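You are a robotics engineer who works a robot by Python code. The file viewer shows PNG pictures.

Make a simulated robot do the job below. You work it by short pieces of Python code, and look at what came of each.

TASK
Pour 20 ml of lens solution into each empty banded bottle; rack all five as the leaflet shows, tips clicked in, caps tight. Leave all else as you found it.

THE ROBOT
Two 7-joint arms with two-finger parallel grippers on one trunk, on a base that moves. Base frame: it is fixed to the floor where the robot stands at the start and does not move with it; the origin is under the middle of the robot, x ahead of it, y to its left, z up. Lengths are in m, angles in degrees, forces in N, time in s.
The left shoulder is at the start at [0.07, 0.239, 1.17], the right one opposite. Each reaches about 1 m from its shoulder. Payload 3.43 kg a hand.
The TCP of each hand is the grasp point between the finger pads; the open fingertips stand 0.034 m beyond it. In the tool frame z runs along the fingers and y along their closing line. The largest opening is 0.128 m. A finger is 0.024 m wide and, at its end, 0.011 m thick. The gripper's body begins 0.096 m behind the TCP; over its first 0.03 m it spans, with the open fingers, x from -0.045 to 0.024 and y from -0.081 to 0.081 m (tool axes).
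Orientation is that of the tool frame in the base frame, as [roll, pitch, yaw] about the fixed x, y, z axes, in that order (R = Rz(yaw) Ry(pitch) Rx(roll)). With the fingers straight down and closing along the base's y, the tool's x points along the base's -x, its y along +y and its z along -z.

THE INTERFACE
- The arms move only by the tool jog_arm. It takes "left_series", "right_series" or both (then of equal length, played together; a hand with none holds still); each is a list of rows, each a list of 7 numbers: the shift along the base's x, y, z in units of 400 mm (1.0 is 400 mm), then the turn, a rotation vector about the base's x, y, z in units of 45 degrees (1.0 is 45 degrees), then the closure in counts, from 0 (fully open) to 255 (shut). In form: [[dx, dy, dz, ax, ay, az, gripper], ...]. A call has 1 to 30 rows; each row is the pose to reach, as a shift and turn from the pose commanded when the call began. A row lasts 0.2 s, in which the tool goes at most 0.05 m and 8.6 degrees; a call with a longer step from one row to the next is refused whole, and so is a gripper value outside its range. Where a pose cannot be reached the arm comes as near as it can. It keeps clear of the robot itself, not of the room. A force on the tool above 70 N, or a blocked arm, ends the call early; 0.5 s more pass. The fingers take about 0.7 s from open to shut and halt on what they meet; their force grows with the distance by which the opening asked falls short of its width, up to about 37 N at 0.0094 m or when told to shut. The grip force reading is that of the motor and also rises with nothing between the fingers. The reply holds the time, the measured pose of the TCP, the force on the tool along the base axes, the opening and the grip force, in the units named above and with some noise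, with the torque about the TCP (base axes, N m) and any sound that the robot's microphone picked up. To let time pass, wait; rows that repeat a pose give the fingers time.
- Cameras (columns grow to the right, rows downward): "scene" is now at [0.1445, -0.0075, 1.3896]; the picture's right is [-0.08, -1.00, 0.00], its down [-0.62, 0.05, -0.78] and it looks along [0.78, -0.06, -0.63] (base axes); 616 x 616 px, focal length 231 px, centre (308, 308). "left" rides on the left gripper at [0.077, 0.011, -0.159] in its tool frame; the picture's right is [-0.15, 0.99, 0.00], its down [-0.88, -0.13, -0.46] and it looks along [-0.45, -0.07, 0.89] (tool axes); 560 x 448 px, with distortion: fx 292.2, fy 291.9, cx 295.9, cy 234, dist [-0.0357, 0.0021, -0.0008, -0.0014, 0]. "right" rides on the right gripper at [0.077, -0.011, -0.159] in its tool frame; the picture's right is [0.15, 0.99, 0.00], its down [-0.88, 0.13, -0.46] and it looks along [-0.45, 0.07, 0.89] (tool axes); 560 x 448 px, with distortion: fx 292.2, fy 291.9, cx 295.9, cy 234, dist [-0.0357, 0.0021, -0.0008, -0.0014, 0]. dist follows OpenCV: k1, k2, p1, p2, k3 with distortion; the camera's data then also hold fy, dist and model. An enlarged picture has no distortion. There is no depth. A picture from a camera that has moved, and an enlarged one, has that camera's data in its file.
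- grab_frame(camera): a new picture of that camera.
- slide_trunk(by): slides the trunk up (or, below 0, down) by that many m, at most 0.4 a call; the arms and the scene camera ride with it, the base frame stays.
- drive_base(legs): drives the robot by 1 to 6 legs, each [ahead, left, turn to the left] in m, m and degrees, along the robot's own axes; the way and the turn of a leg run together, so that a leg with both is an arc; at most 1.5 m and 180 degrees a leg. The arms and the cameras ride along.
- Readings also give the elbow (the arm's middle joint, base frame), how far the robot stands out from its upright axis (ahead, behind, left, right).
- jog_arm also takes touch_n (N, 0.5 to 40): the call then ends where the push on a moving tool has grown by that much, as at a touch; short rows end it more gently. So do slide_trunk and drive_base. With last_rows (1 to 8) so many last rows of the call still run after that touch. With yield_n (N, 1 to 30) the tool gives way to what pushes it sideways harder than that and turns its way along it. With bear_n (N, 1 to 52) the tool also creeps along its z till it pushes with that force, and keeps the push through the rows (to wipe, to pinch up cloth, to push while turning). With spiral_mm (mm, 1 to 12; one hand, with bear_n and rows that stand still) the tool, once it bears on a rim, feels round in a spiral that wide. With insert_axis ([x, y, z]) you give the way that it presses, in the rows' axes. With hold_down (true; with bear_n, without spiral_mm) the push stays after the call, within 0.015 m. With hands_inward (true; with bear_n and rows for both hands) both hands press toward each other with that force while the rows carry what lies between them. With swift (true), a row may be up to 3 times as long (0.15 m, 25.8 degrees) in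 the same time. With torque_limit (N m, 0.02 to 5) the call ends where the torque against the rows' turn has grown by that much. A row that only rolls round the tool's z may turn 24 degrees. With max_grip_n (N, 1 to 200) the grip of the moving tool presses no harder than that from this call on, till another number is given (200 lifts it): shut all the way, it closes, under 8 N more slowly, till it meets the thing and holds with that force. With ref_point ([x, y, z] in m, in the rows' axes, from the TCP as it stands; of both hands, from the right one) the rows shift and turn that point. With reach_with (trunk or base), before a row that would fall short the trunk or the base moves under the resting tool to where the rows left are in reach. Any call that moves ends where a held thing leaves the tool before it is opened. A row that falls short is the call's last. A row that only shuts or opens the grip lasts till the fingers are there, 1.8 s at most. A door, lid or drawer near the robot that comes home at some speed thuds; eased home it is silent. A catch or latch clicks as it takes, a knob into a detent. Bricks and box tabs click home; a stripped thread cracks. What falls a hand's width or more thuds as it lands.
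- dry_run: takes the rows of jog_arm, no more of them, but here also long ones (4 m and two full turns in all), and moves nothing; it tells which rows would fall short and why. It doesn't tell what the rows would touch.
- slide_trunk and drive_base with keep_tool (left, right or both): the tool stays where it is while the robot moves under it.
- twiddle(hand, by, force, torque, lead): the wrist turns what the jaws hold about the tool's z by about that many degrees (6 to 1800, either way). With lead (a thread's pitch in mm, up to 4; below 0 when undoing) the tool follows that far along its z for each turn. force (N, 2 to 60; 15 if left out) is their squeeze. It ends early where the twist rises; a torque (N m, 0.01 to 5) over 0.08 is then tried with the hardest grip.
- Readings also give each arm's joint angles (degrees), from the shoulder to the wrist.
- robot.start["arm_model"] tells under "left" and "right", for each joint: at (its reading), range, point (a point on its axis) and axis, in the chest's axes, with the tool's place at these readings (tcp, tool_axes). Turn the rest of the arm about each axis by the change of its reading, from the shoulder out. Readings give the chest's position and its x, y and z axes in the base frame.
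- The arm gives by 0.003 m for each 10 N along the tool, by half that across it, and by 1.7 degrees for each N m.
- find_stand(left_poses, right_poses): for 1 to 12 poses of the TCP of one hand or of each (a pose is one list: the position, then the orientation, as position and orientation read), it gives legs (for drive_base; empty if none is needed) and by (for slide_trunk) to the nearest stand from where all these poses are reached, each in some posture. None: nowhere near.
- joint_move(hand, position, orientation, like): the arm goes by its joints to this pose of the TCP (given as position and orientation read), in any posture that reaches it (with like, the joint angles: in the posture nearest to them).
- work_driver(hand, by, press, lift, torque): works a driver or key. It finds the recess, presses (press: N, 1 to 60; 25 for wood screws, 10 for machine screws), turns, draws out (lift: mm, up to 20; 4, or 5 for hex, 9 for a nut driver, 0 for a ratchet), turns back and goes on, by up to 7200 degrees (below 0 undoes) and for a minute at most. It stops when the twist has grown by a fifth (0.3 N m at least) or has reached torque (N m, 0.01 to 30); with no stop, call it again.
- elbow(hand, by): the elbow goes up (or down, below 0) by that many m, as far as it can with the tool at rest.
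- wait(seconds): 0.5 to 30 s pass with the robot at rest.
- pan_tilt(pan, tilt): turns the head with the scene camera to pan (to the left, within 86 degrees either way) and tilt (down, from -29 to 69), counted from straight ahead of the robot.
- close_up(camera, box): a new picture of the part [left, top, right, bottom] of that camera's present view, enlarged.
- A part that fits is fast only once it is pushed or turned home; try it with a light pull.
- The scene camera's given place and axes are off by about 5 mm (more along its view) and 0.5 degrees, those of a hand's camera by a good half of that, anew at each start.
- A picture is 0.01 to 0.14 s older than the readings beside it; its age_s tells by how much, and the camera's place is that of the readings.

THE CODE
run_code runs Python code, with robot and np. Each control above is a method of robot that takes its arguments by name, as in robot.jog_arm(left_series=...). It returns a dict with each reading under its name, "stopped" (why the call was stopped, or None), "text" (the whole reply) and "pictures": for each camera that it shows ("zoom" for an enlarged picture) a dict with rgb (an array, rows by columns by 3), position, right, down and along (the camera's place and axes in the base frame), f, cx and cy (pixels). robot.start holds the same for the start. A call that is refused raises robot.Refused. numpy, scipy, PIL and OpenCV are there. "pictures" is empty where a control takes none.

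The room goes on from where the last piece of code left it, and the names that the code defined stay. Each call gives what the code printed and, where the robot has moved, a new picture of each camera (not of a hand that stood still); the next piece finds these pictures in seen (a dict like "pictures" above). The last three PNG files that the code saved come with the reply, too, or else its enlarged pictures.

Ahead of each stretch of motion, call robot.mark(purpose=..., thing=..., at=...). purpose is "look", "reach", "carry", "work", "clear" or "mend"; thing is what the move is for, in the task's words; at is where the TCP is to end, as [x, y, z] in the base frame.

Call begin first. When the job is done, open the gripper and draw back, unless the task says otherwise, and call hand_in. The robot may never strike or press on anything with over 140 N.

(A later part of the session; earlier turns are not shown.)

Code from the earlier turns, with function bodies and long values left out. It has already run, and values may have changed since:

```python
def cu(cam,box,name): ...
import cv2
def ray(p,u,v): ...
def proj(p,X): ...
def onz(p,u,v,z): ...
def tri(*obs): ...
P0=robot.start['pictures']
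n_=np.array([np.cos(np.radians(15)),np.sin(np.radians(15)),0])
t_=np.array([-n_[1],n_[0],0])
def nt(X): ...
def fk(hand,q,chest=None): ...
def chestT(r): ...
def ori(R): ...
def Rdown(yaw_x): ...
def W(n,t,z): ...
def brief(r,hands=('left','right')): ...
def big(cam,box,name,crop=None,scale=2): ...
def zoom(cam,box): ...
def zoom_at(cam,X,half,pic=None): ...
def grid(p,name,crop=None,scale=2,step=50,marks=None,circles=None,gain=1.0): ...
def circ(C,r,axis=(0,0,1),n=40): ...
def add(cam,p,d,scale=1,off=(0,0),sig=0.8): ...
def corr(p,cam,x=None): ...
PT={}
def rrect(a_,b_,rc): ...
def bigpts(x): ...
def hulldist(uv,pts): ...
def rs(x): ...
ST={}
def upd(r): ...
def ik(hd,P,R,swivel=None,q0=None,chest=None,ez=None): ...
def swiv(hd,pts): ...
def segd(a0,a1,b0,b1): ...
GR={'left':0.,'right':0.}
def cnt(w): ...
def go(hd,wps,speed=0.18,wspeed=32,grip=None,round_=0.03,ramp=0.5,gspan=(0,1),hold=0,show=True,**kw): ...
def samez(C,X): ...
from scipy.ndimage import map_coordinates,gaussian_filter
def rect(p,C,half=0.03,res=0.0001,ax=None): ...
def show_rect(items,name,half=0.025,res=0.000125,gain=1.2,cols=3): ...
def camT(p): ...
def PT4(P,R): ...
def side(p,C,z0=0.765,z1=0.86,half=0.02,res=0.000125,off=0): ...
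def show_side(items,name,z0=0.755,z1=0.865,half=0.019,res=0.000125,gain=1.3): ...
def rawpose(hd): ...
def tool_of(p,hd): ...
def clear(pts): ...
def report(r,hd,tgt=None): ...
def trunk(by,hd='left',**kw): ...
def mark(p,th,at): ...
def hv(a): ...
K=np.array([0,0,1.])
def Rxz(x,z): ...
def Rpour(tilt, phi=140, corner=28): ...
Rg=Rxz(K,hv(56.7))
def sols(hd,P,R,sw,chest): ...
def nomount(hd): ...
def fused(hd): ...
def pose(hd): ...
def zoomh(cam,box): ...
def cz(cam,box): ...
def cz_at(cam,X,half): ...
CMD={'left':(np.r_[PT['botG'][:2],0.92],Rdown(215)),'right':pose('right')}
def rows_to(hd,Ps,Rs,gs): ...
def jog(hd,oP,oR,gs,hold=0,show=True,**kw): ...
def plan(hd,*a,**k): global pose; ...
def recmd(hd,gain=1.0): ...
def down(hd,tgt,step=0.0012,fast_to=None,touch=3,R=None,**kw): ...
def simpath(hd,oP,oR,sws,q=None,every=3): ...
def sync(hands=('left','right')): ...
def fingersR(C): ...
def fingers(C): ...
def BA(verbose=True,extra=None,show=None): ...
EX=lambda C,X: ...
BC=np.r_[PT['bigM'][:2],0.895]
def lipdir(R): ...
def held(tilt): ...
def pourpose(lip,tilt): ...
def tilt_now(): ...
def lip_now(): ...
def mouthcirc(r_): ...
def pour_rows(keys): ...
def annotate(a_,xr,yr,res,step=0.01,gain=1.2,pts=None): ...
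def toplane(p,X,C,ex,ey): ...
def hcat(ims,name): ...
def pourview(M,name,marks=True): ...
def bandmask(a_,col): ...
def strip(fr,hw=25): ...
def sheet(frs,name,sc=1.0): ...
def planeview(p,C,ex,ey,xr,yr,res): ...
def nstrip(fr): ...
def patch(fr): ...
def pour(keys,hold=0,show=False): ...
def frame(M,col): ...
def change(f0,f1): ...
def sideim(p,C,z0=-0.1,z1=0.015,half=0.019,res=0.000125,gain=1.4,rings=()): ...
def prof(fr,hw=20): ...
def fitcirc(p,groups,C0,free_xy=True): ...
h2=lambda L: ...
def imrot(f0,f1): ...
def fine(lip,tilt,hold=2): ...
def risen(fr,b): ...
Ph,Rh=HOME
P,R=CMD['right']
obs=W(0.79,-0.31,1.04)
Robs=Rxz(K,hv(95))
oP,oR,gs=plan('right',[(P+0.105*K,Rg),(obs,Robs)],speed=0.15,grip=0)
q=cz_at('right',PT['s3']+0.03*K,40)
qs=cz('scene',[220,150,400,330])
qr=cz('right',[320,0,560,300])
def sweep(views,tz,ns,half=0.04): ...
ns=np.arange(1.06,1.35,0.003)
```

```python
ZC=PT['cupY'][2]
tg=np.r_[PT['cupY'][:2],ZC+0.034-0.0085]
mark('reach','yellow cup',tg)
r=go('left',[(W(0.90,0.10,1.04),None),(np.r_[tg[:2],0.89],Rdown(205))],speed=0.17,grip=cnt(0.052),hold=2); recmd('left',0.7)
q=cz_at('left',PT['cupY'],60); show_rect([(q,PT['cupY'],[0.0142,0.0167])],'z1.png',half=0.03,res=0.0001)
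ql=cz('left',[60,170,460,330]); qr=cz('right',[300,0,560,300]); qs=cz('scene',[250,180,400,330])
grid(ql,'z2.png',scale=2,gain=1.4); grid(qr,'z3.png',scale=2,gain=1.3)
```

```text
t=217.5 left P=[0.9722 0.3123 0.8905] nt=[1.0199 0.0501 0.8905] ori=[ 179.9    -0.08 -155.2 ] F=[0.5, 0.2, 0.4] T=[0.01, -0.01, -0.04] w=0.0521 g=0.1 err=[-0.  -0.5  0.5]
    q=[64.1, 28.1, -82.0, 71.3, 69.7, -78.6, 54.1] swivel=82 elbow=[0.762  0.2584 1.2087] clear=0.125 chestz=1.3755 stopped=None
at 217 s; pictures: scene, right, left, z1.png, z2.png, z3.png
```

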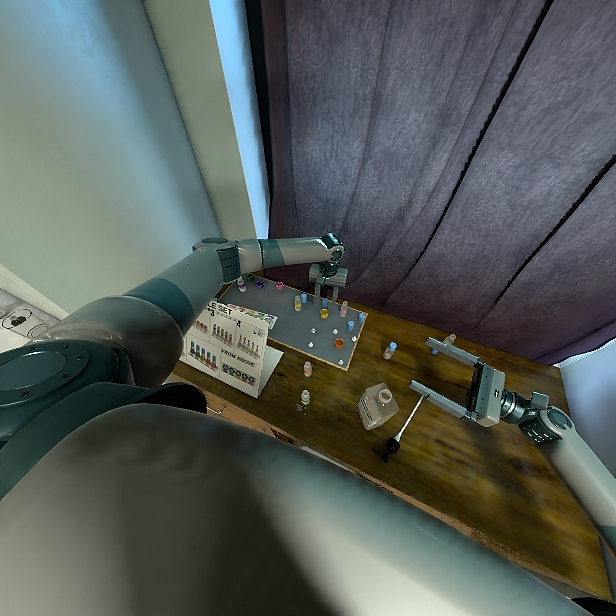

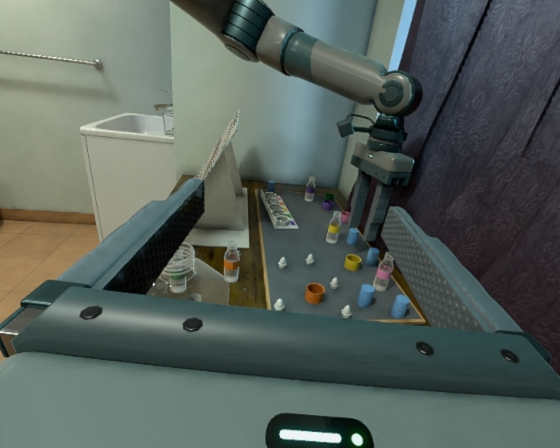

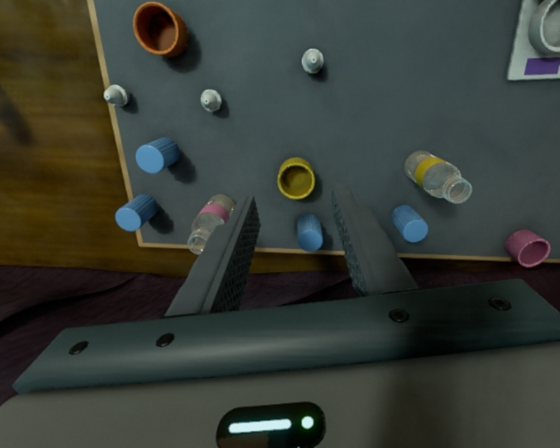

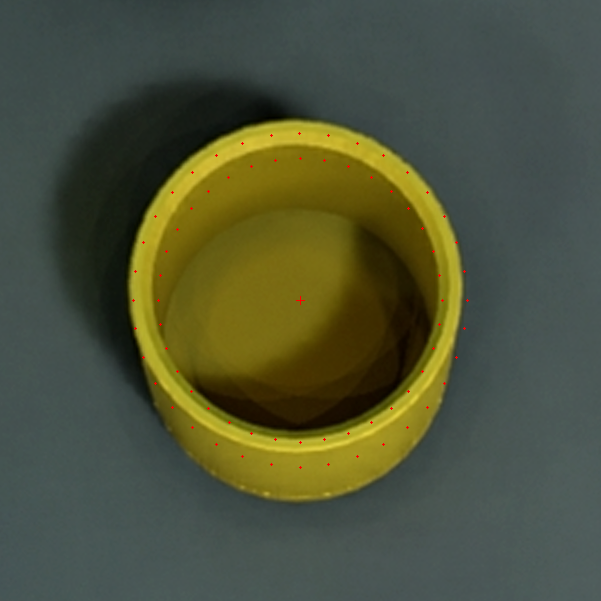

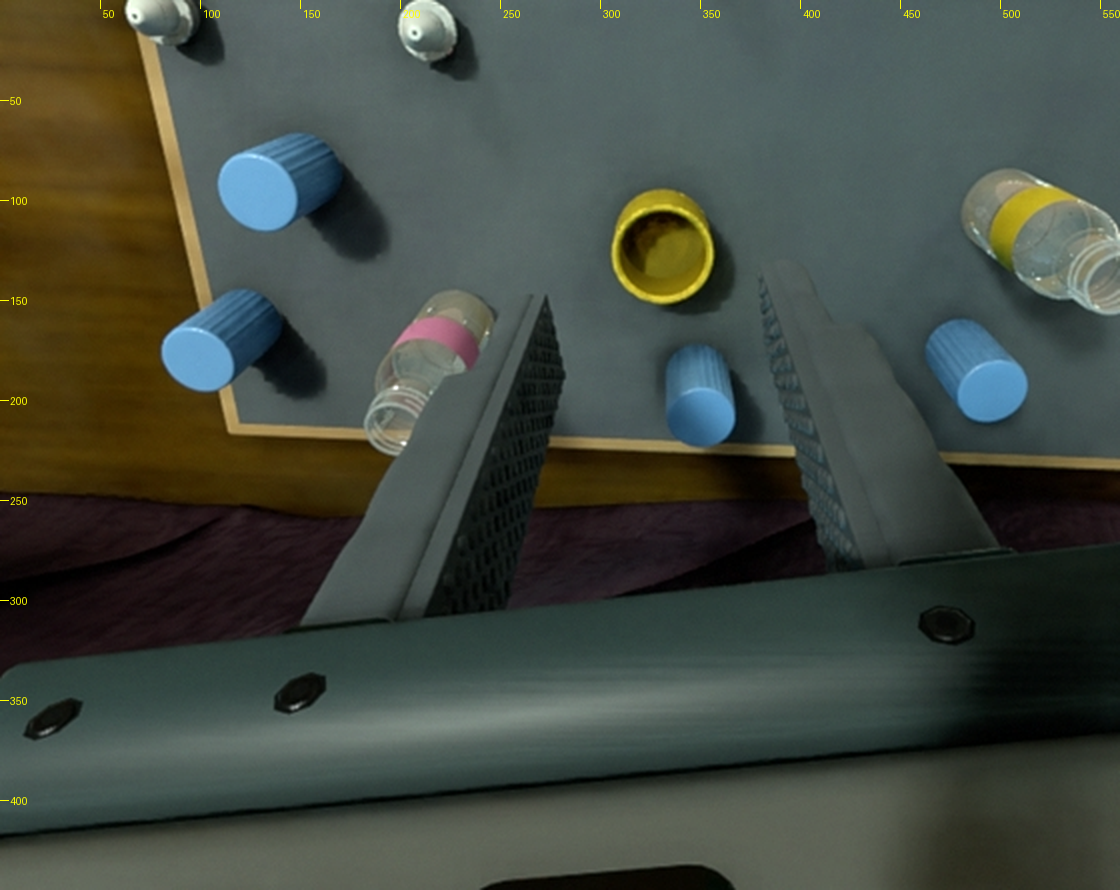

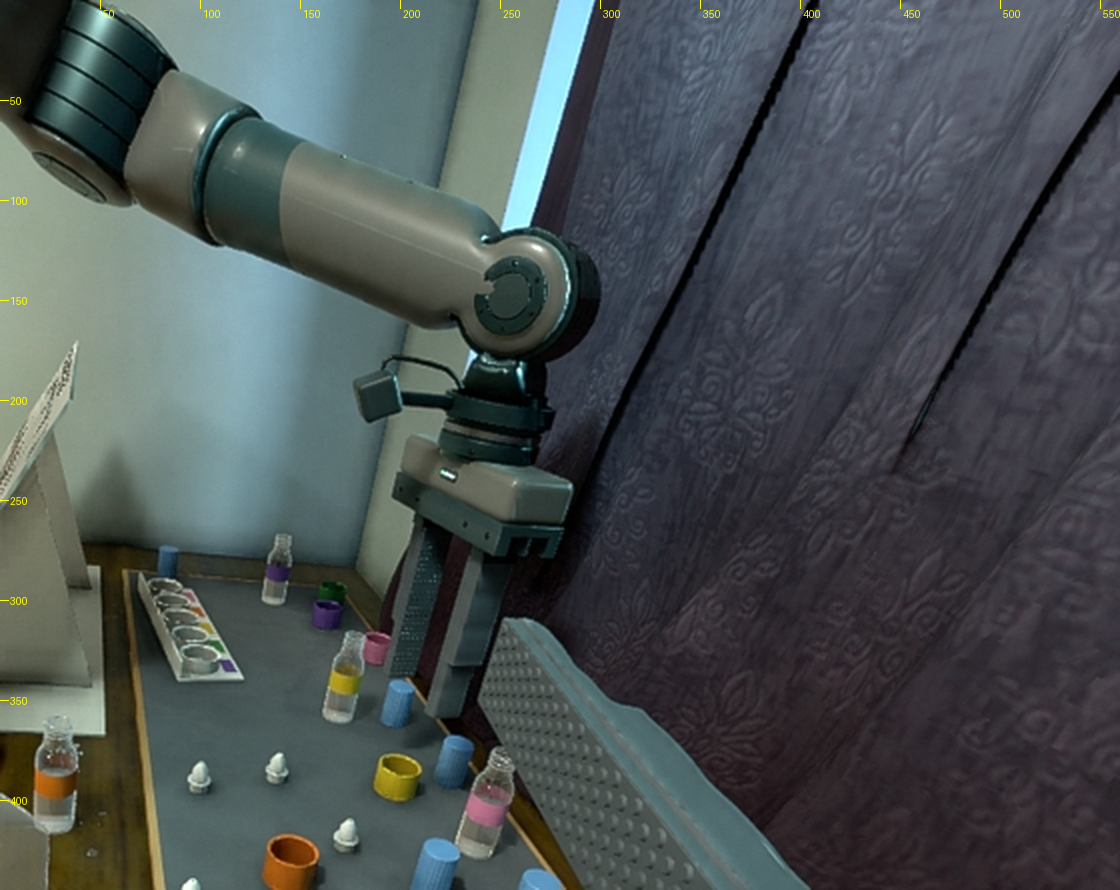

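```python
def ringfit(p,C,radii,search=0.003,res=0.0001,angmask=None,ret=False):
    half=max(radii)+search+0.002; A=gaussian_filter(rect(p,C,half,res).astype(np.float32),(1.5,1.5,0)); A=np.sqrt(A.clip(0)+4)
    gy,gx=np.gradient(A,axis=(0,1)); c=half/res; th=np.linspace(0,2*np.pi,90,endpoint=False)
    if angmask is not None: th=th[angmask(th)]
    cs,sn=np.cos(th),np.sin(th)
    def score(dx,dy):
        s=0
        for r_ in radii:
            x=(c+dx[:,None]+r_/res*cs).astype(np.float32); y=(c+dy[:,None]+r_/res*sn).astype(np.float32)
            g=cv2.remap(gx,x,y,cv2.INTER_LINEAR)*cs[None,:,None]+cv2.remap(gy,x,y,cv2.INTER_LINEAR)*sn[None,:,None]
            s=s+np.sqrt(np.linalg.norm(g,axis=2)).mean(1)
        return s
    g_=np.arange(-search/res,search/res+1,1.0); DX,DY=np.meshgrid(g_,g_); sc=score(DX.ravel(),DY.ravel()); i=sc.argmax()
    X=np.array(C)-t_*DX.ravel()[i]*res-n_*DY.ravel()[i]*res
    return (X,float(sc[i]/np.median(sc))) if ret else X
X,sc=ringfit(q,PT['cupY'],[0.0142,0.0165],ret=True); print((nt(X)-nt(PT['cupY']))*1000,sc)
q1=q
tg=np.r_[X[:2],ZC+0.034-0.0075]
r=go('left',[(tg,Rdown(205))],speed=0.1,grip=cnt(0.048),hold=2); recmd('left',0.7)
q=cz_at('left',PT['cupY'],60); X2,sc=ringfit(q,X,[0.0142,0.0165],ret=True); P,R=pose('left'); print((nt(X2)-nt(X))*1000,sc,'in tool',R.T@(X2-P)*1000)
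qr=cz_at('right',PT['cupY'],40)
show_rect([(q1,X,[0.0142,0.0165]),(q,X2,[0.0142,0.0165])],'z1.png',half=0.03,res=0.0001); grid(qr,'z2.png',scale=2,gain=1.3,circles=[(X2,0.0165)],marks=[P+R@np.array([x,y,0.034]) for x in(-.012,.012) for y in(-0.035,0.024)])
```

```text
[1.3 0.5 0. ] 2.23507711500042
t=219.8 left P=[0.9728 0.3137 0.8199] nt=[1.0208 0.0512 0.8199] ori=[-179.7    -0.02 -154.79] F=[0.5, 0.1, 0.3] T=[0.02, 0.02, 0.02] w=0.0494 g=0.0 err=[-0.6  0.1  0.8]
    q=[59.0, 24.5, -81.8, 61.9, 67.2, -72.2, 49.9] swivel=81 elbow=[0.754  0.2335 1.1727] clear=0.085 chestz=1.3755 stopped=None 
[ 0.8 -1.1  0. ] 2.1073385656675594 in tool [-1.1123 -1.4084 27.3438]
at 220 s; pictures: scene, left, z1.png, z2.png
```

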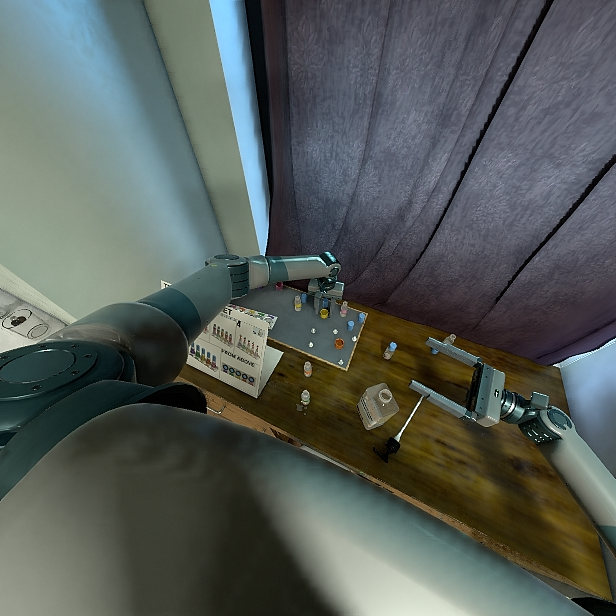

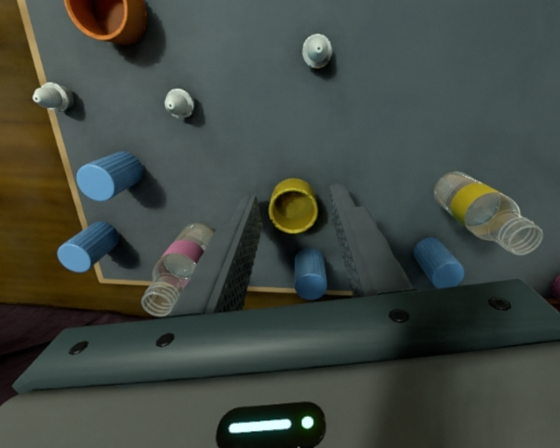

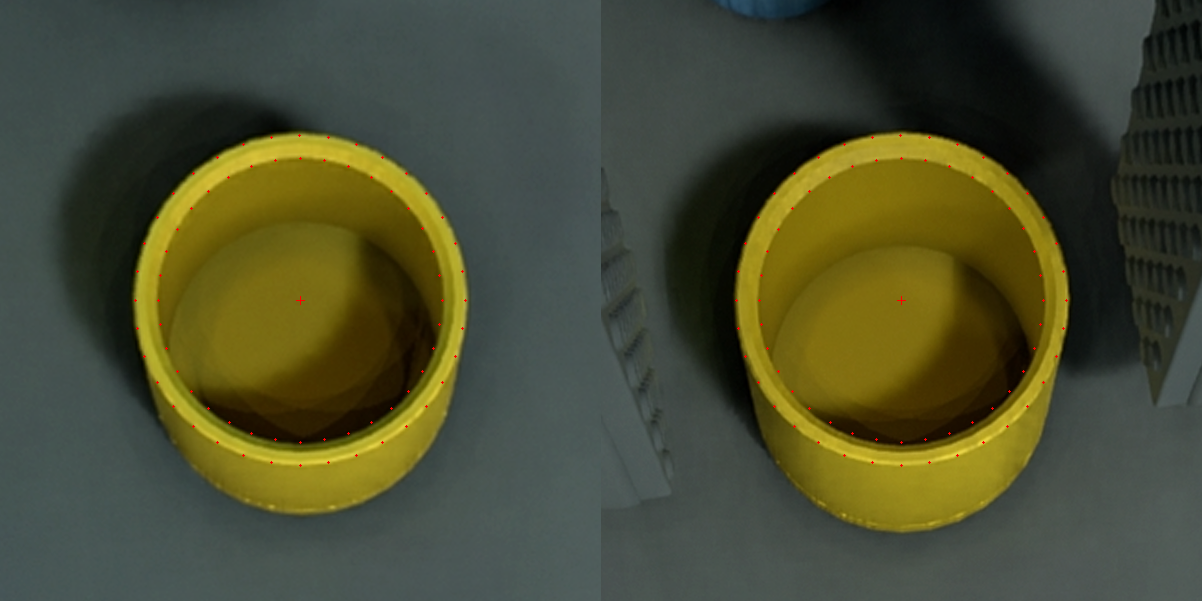

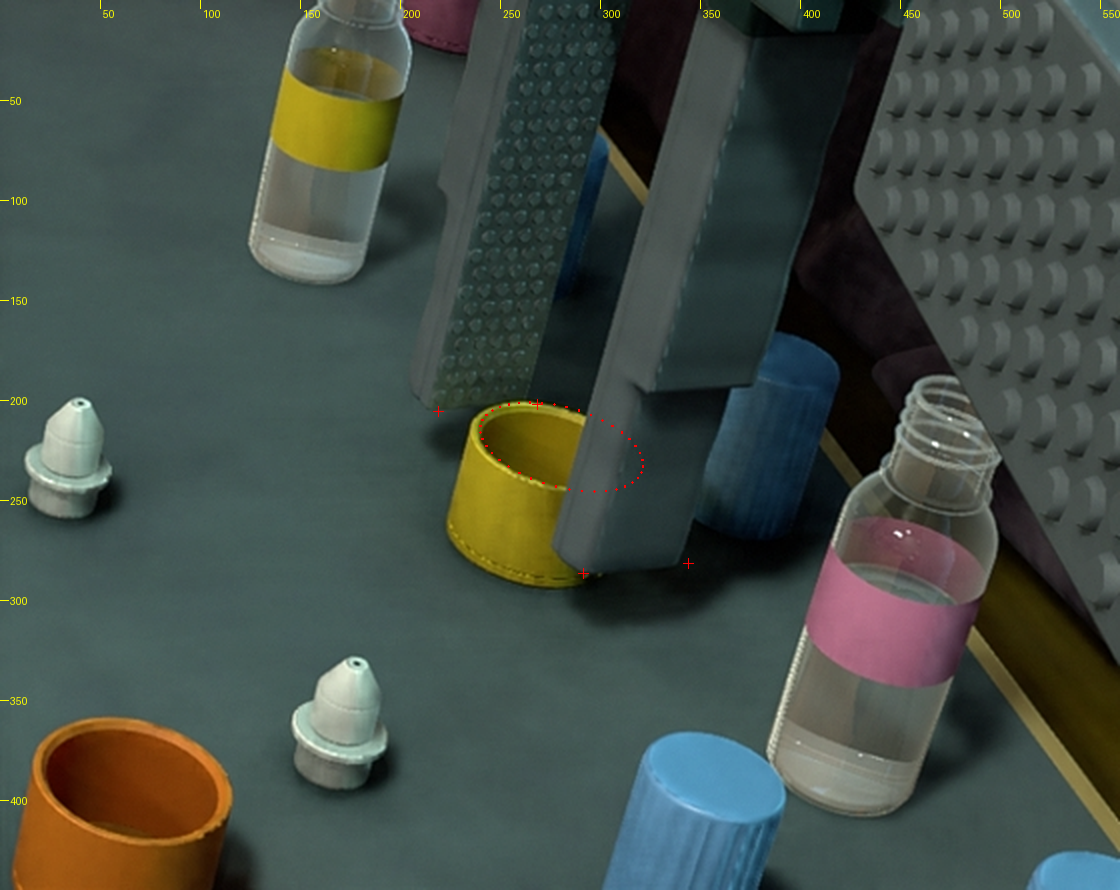

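```python
def grip_at(P,force,R=None):
    R=CMD['left'][1] if R is None else R
    return jog('left',[P]*3,[R]*3,[GR['left'],255,255],max_grip_n=force)
P,R=pose('left'); tg=np.r_[X2[:2]-0.0006*n_[:2],0.8192]
r=grip_at(tg,30)
q=cz_at('left',X2,60); P,R=pose('left'); Xc=ringfit(q,np.r_[P[:2],ZC],[0.0142,0.0165]); CIN=R.T@(Xc-P); print('cup top in tool',CIN*1000)
ZR=PT['s3'][2]; HCUP=0.0245; YR=268
hover=np.r_[PT['s3'][:2],ZR+0.007+HCUP+CIN[2]]
mark('carry','yellow cup, to the yellow socket',hover-0.022*K)
P=CMD['left'][0]
r=go('left',[(P+0.05*K,None),(W(0.93,0.13,0.885),None),(hover+0.02*K,Rdown(YR)),(hover,None)],speed=0.17,hold=2,round_=0.02); recmd('left',0.7)
q=cz('left',[170,100,420,300]); grid(q,'z1.png',scale=2,gain=1.2,circles=[(PT[k],0.020) for k in('s1','s2','s3','s4','s5')])
```

```text
t=221.0 left P=[0.9736 0.3129 0.8189] nt=[1.0214 0.0502 0.8189] ori=[-179.9     0.03 -154.67] F=[-1.3, 0.0, 0.7] T=[0.0, -0.04, 0.02] w=0.0316 g=28.6 err=[-0.3  0.3 -0.3]
    q=[59.1, 24.1, -81.8, 61.2, 67.2, -72.2, 49.6] swivel=81 elbow=[0.7552 0.2306 1.1728] clear=0.086 chestz=1.3755 stopped=None 
cup top in tool [ 0.068  -0.2504 26.3355]
t=225.3 left P=[0.7616 0.5628 0.8429] nt=[0.8814 0.3465 0.8429] ori=[179.78   0.1  -92.12] F=[0.5, 0.9, 0.2] T=[0.0, 0.04, 0.0] w=0.0316 g=28.6 err=[ 0.9  1.1 -1.6]
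    q=[48.0, 60.7, -74.5, 83.7, 71.7, -66.7, 97.7] swivel=96 elbow=[0.5889 0.4459 1.2239] clear=0.066 chestz=1.3758 stopped=None
at 225 s; pictures: scene, right, left, z1.png
```

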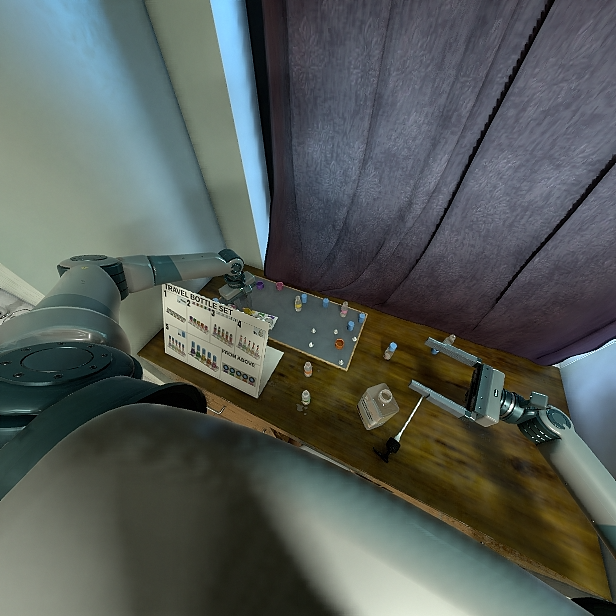

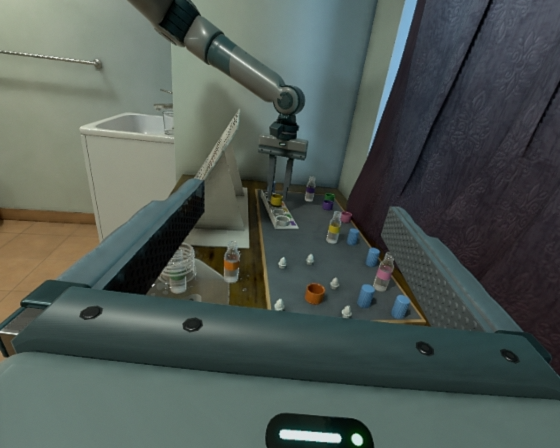

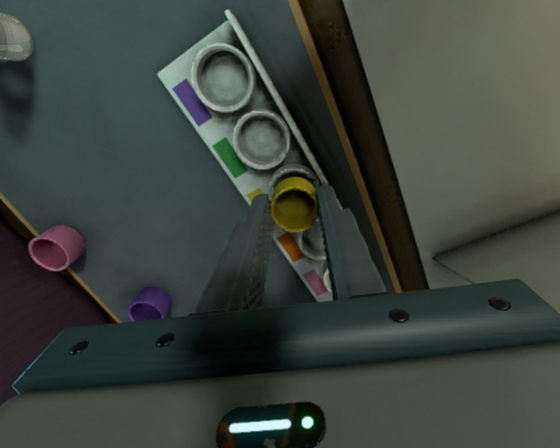

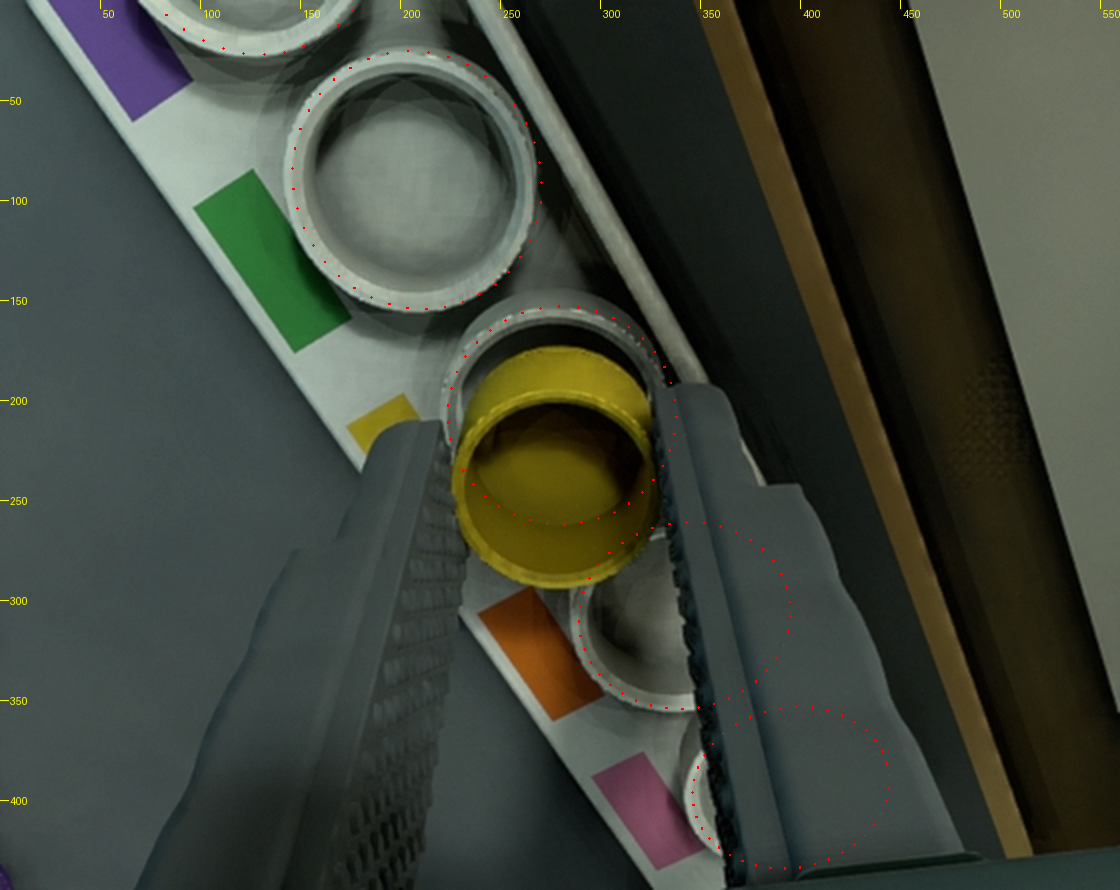

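```python
q=cz('left',[170,35,420,245]); P,R=pose('left')
cam_dir=lambda C:np.arctan2(-(q['position']-C)@n_,-(q['position']-C)@t_)
def near(C,w=75): a0=cam_dir(C); return lambda th:np.cos(th-a0)>np.cos(np.radians(w))
E={}
for k in('s1','s2','s3'):
    E[k]=ringfit(q,PT[k],[0.0171,0.0202] if k!='s3' else [0.0176,0.0202],angmask=near(PT[k]) if k=='s3' else None); print(k,(nt(E[k])-nt(PT[k]))*1000)
print('pitch',np.linalg.norm(E['s1']-E['s2']),np.linalg.norm(E['s3']-E['s2']))
Xc=ringfit(q,P+R@CIN,[0.0142,0.0165]); print('cup',R.T@(Xc-P)*1000,'socket-cup',(nt(E['s3'])-nt(Xc))*1000,(nt(2*E['s2']-E['s1'])-nt(Xc))*1000)
bot=Xc+R[:,2]*HCUP
show_rect([(q,E['s1'],[0.0171,0.0202]),(q,E['s2'],[0.0171,0.0202]),(q,E['s3'],[0.0176,0.0202]),(q,Xc,[0.0142,0.0165]),(q,bot,[0.0165])],'z1.png',half=0.025,res=0.0001,gain=1.3)
qr=cz_at('right',PT['s3']+0.02*K,37); grid(qr,'z2.png',crop=(150,100,410,330),scale=4,gain=1.3,circles=[(Xc,0.0165),(bot,0.0165),(E['s3'],0.0202)])
```

```text
s1 [ 1.4 -0.6  0. ]
s2 [ 1.3 -0.4  0. ]
s3 [ 1.5 -0.3  0. ]
pitch 0.045937453906997494 0.04596623449766329
cup [ 0.2591 -0.3093 26.335 ] socket-cup [  0.2  -0.8 -29.9] [  0.1  -0.8 -29.9]
at 225 s; pictures: z1.png, z2.png
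```

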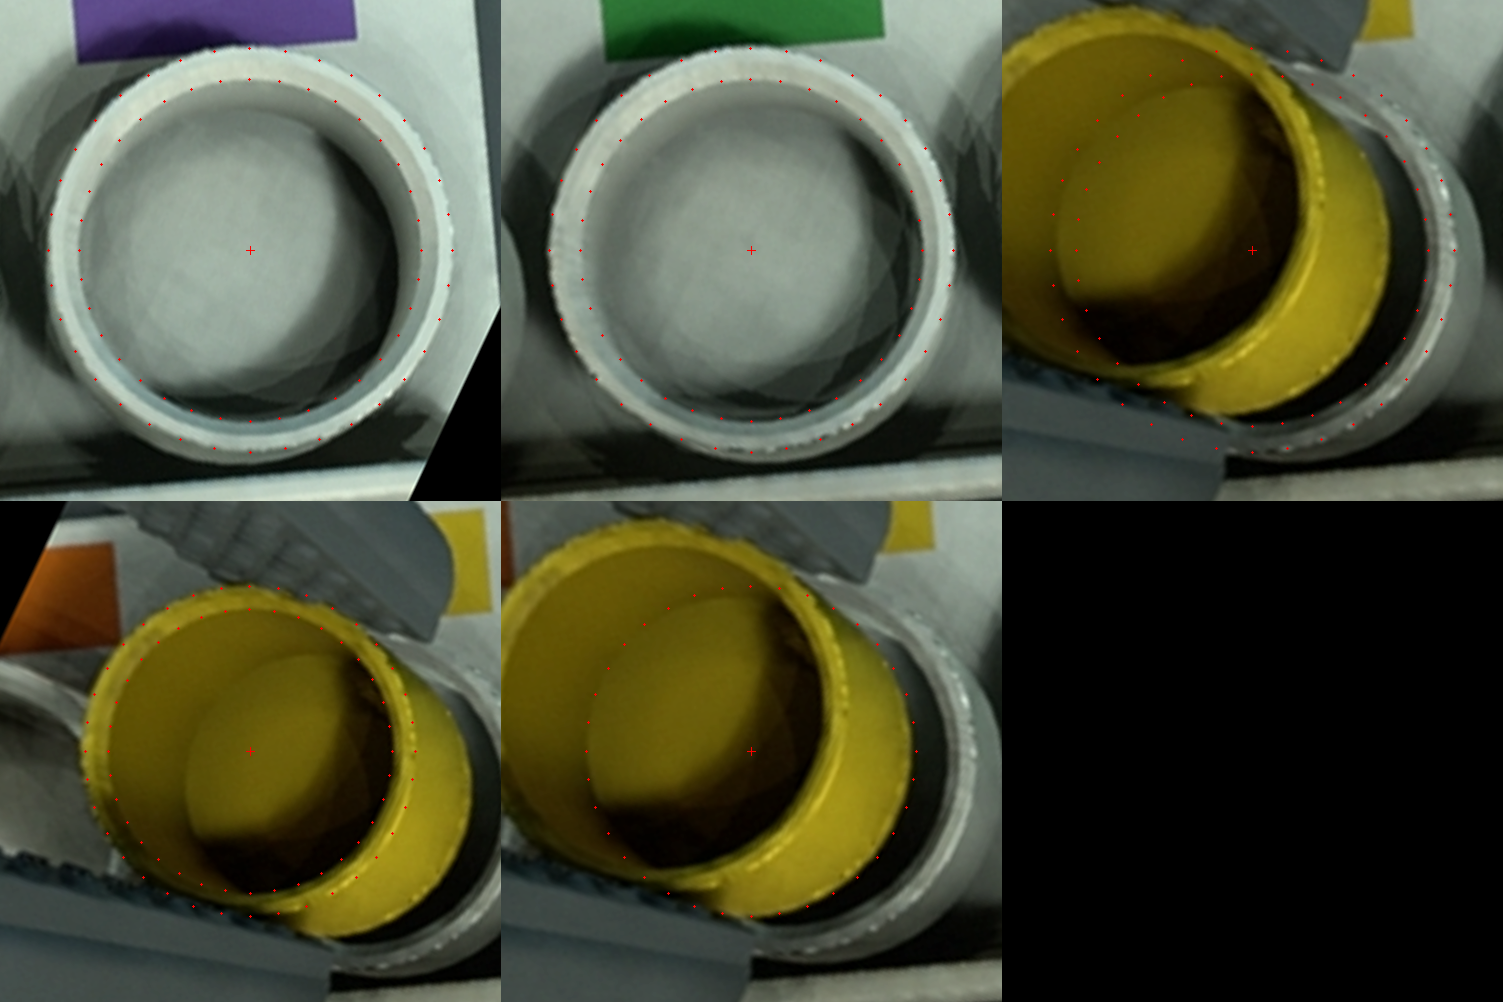

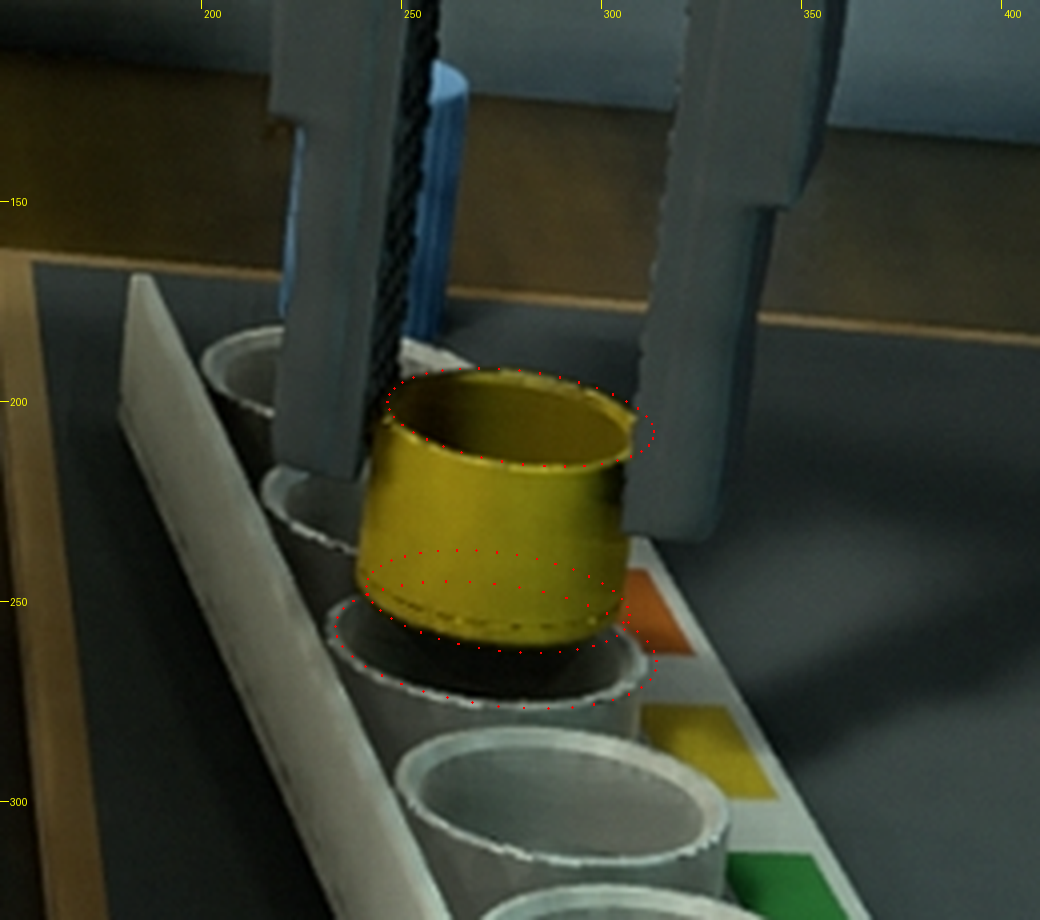

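```python
dxy=(E['s3']-Xc); dxy[2]=0
Pc=CMD['left'][0]+dxy
mark('work','press the yellow cup into its socket',np.r_[Pc[:2],0.8225])
z0=pose('left')[0][2]
Ps=[Pc-0.002*K]+[Pc-z*K for z in np.arange(0.004,0.026,0.0015)]
r=jog('left',Ps,[Rdown(YR)]*len(Ps),[255]*len(Ps),touch_n=7)
print('went down',(z0-pose('left')[0][2])*1000)
qr=cz_at('right',PT['s3']+0.02*K,37); grid(qr,'z2.png',crop=(150,100,410,330),scale=4,gain=1.3)
```

```text
t=228.9 left P=[0.7621 0.5606 0.8251] nt=[0.8812 0.3443 0.8251] ori=[179.51   0.2  -92.09] F=[-0.5, 1.3, 1.5] T=[0.03, 0.11, -0.05] w=0.0316 g=29.2 err=[ 0.3 -1.1  6.8]
    q=[46.8, 59.2, -74.5, 81.4, 71.0, -65.5, 97.1] swivel=97 elbow=[0.5919 0.4397 1.2138] clear=0.052 chestz=1.3757 stopped=stopped in row 16 (left hand): the force on the tool changed by as much as was asked; the commanded pose now lies on the row's line, as far along as the tool got ["stopped in row 16 (left hand): the force on the tool changed by as much as was asked; the commanded pose now lies on the row's line, as far along as the tool got"]
went down 17.761606311299637
at 229 s; pictures: scene, left, z2.png
```

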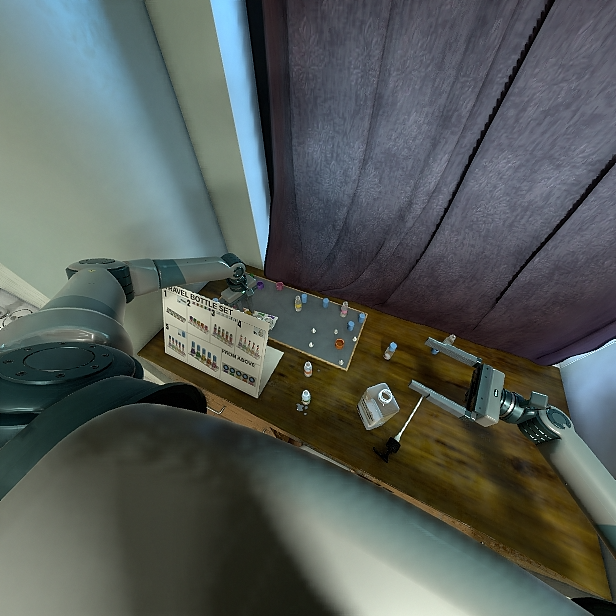

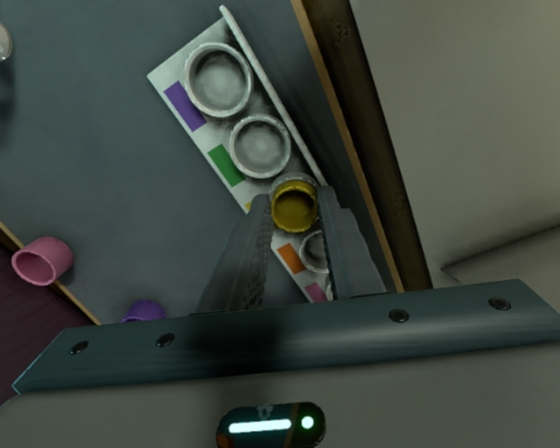

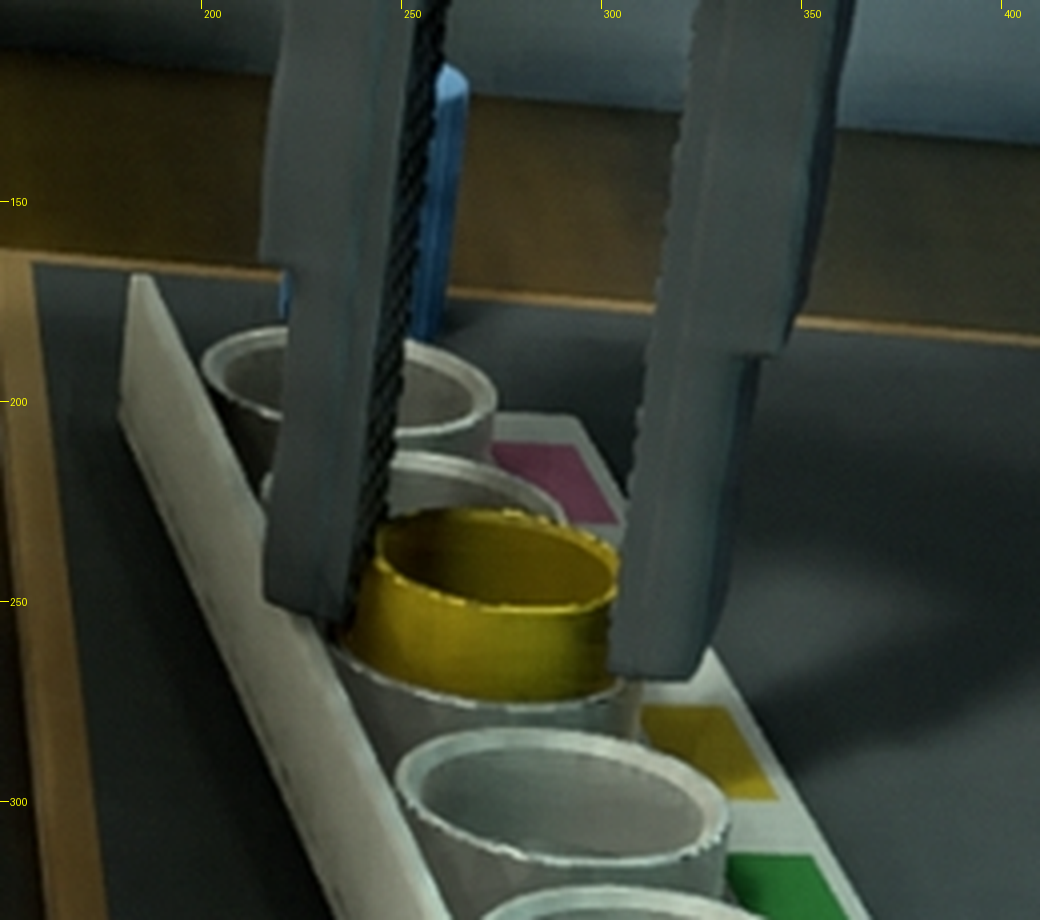

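```python
def bear(hd,force,n=7,**kw):
    P,R=CMD[hd]; z0=pose(hd)[0].copy()
    r=jog(hd,[P]*n,[R]*n,[GR[hd]]*n,bear_n=force,**kw); print('   moved mm',((pose(hd)[0]-z0)*1000).round(1)); return r
def inhand(z_guess,radii=(0.0142,0.0165)):
    P,R=pose('left'); q=cz('left',[220,140,370,260]); X=ringfit(q,P+R@np.array(z_guess),list(radii)); return R.T@(X-P),q
r=bear('left',16)
print(r['text'])
c2,q=inhand(CIN); print(c2*1000)
qr=cz_at('right',PT['s3']+0.02*K,37); grid(qr,'z2.png',crop=(150,100,410,330),scale=4,gain=1.3)
```

```text
t=230.6 left P=[0.7628 0.5602 0.8236] nt=[0.8818 0.3437 0.8236] ori=[179.2    0.3  -92.19] F=[-3.1, 3.8, 14.9] T=[0.09, 0.43, -0.06] w=0.0316 g=28.2 err=[ 0.7 -0.4 -1.5]
    q=[46.8, 58.7, -74.5, 80.7, 70.9, -65.9, 96.8] swivel=96 elbow=[0.5933 0.4346 1.2128] clear=0.051 chestz=1.3761 stopped=None 
   moved mm [ 0.7 -0.4 -1.5]
t: 230.6
left_position: [0.7629, 0.5602, 0.8232]
left_orientation: [179.2, 0.3, -92.2]
left_wrist_force: [-3.1, 3.8, 14.9]
left_mean force: [-1.12, 3.29, 12.58]
left_torque: [0.09, 0.43, -0.06]
left_gripper_width: 0.0316
left_grasp_force: 28.2
left_joint angles: [46.8, 58.7, -74.5, 80.7, 70.9, -65.9, 96.8]
left_elbow: [0.4623, 0.5749, 1.2138]
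right_position: [0.8435, -0.0957, 1.0401]
right_orientation: [-53.6, -89.9, -31.4]
right_wrist_force: [0.5, -0.7, 0.0]
right_mean force: [0.15, -0.02, -0.15]
right_torque: [0.02, -0.03, 0.02]
right_gripper_width: 0.1277
right_grasp_force: 0.1
right_joint angles: [6.0, 48.4, -29.7, 107.6, 137.8, -48.2, 85.0]
right_elbow: [0.6145, -0.5612, 1.0859]
left joints allow a turn about the tool's z of: [270.0, -80.0]
trunk travel left (down, up): [-0.857, 0.083]
robot x, y, heading: [0.3561, -0.0556, 14.3]
stands out: [0.616, 0.299, 0.663, 0.638]
chest position: [0.3605, -0.0603, 1.3761]
chest axes: [[0.9692, 0.2464, -0.0015], [-0.2464, 0.9692, 0.0003], [0.0016, 0.0001, 1.0]]
head pan, tilt: [24.9, 52.0]
[ 0.1339 -0.3755 26.3334]
at 231 s; pictures: scene, right, z2.png
```

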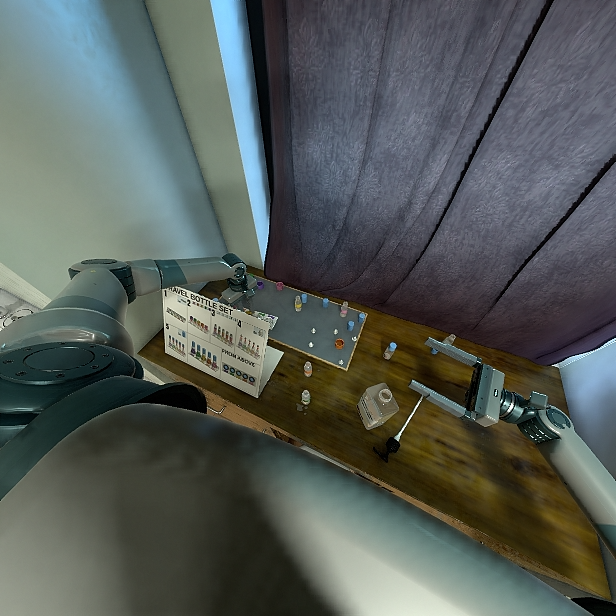

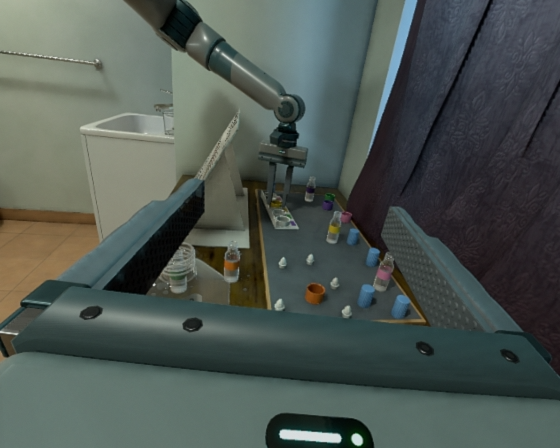

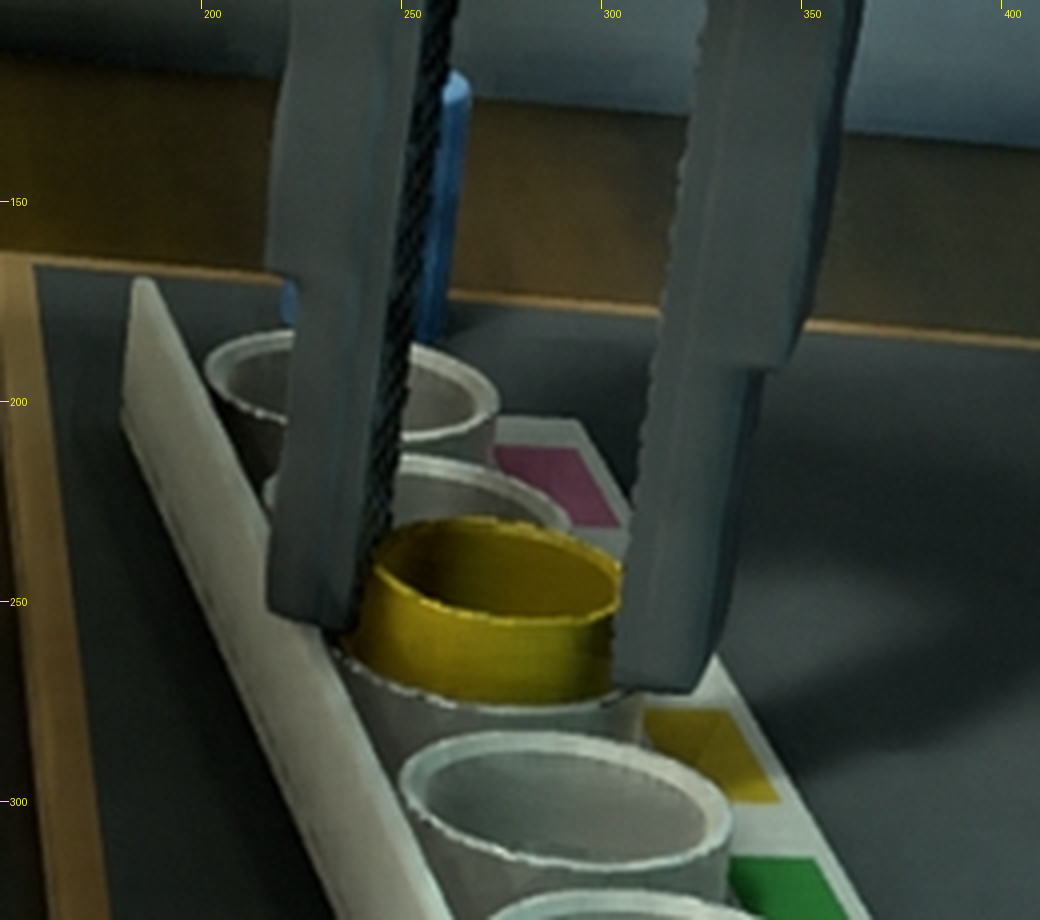

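```python
P,R=CMD['left']; SC=np.r_[E['s3'][:2],0]; top=P[2]-CIN[2]
Pu=np.r_[SC[:2],top+0.034+0.005]
r=jog('left',[P,P,P+0.007*K,Pu,Pu,Pu,Pu],[Rdown(YR)]*7,[cnt(0.041)]*4+[cnt(0.021)]*3); recmd('left')
```

```text
t=233.5 left P=[0.7618 0.5622 0.8287] nt=[0.8814 0.3459 0.8287] ori=[-179.21   -0.39  -91.84] F=[-1.1, 0.2, 0.9] T=[0.02, -0.03, -0.05] w=0.0314 g=28.1 err=[-0.4  0.4 -7.6]
    q=[46.0, 60.2, -73.5, 82.5, 71.4, -64.4, 97.1] swivel=97 elbow=[0.5852 0.4429 1.2161] clear=0.052 chestz=1.3759 stopped=None
at 234 s; pictures: scene, right, left
```

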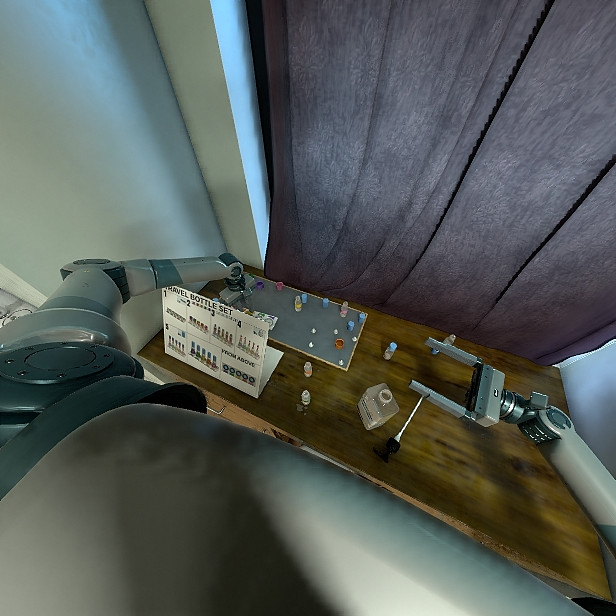

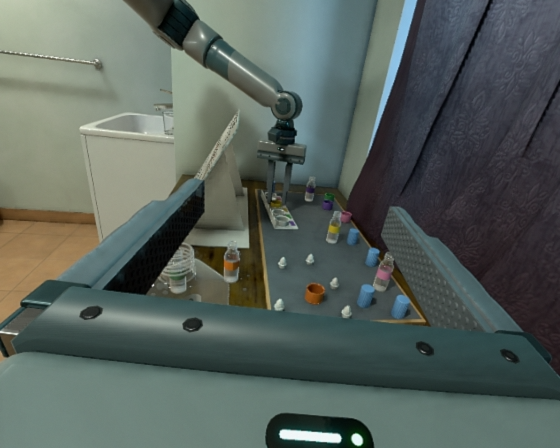

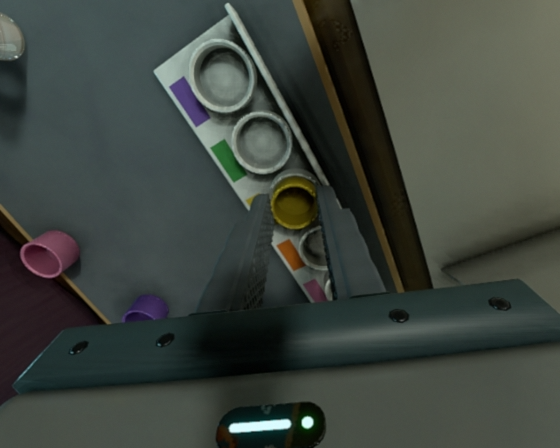

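```python
def bear(hd,force,n=7,**kw):
    P,R=CMD[hd]; z0=pose(hd)[0].copy()
    r=jog(hd,[P]*n,[R]*n,[GR[hd]]*n,bear_n=force,**kw); Pm=pose(hd)[0]; F=np.array(r[hd+'_wrist_force']); ax=np.array(kw.get('insert_axis',R[:,2]))
    base_=P if 'spiral_mm' not in kw else Pm
    CMD[hd]=(base_+ax*((Pm-base_)@ax+0.00045*max(0,-F@ax)),R); print('   moved mm',((Pm-z0)*1000).round(1)); return r
def rackview(name,k='s3',dz=0.02,crop=(150,100,410,330),scale=4,half=37,**kw):
    qr=cz_at('right',PT[k]+dz*K,half); grid(qr,name,crop=crop,scale=scale,gain=1.3,**kw); return qr
c2,q=inhand(CIN+[0,0,0.005]); print(c2*1000); v0=rackview('z1.png')
CMD['left']=(CMD['left'][0],CMD['left'][1])
r=jog('left',[CMD['left'][0]-0.001*K],[Rdown(YR)],[255],show=False)
r=bear('left',14)
c2,q=inhand(CIN+[0,0,0.005]); print(c2*1000); v1=rackview('z2.png')
```

```text
[ 0.5465 -0.3952 31.3408]
t=235.6 left P=[0.7621 0.5613 0.8264] nt=[0.8814 0.3449 0.8264] ori=[-179.75    0.39  -91.71] F=[-2.7, -0.9, 13.3] T=[-0.05, 0.03, 0.0] w=0.0314 g=28.6 err=[ 0.3 -1.  -1.2]
    q=[46.1, 59.5, -73.7, 81.9, 70.6, -65.1, 97.5] swivel=96 elbow=[0.5889 0.4386 1.2139] clear=0.051 chestz=1.3755 stopped=None 
   moved mm [ 1.9 -0.2 -2.4]
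[ 0.4223 -0.4612 31.334 ]
at 236 s; pictures: scene, right, z1.png, z2.png
```

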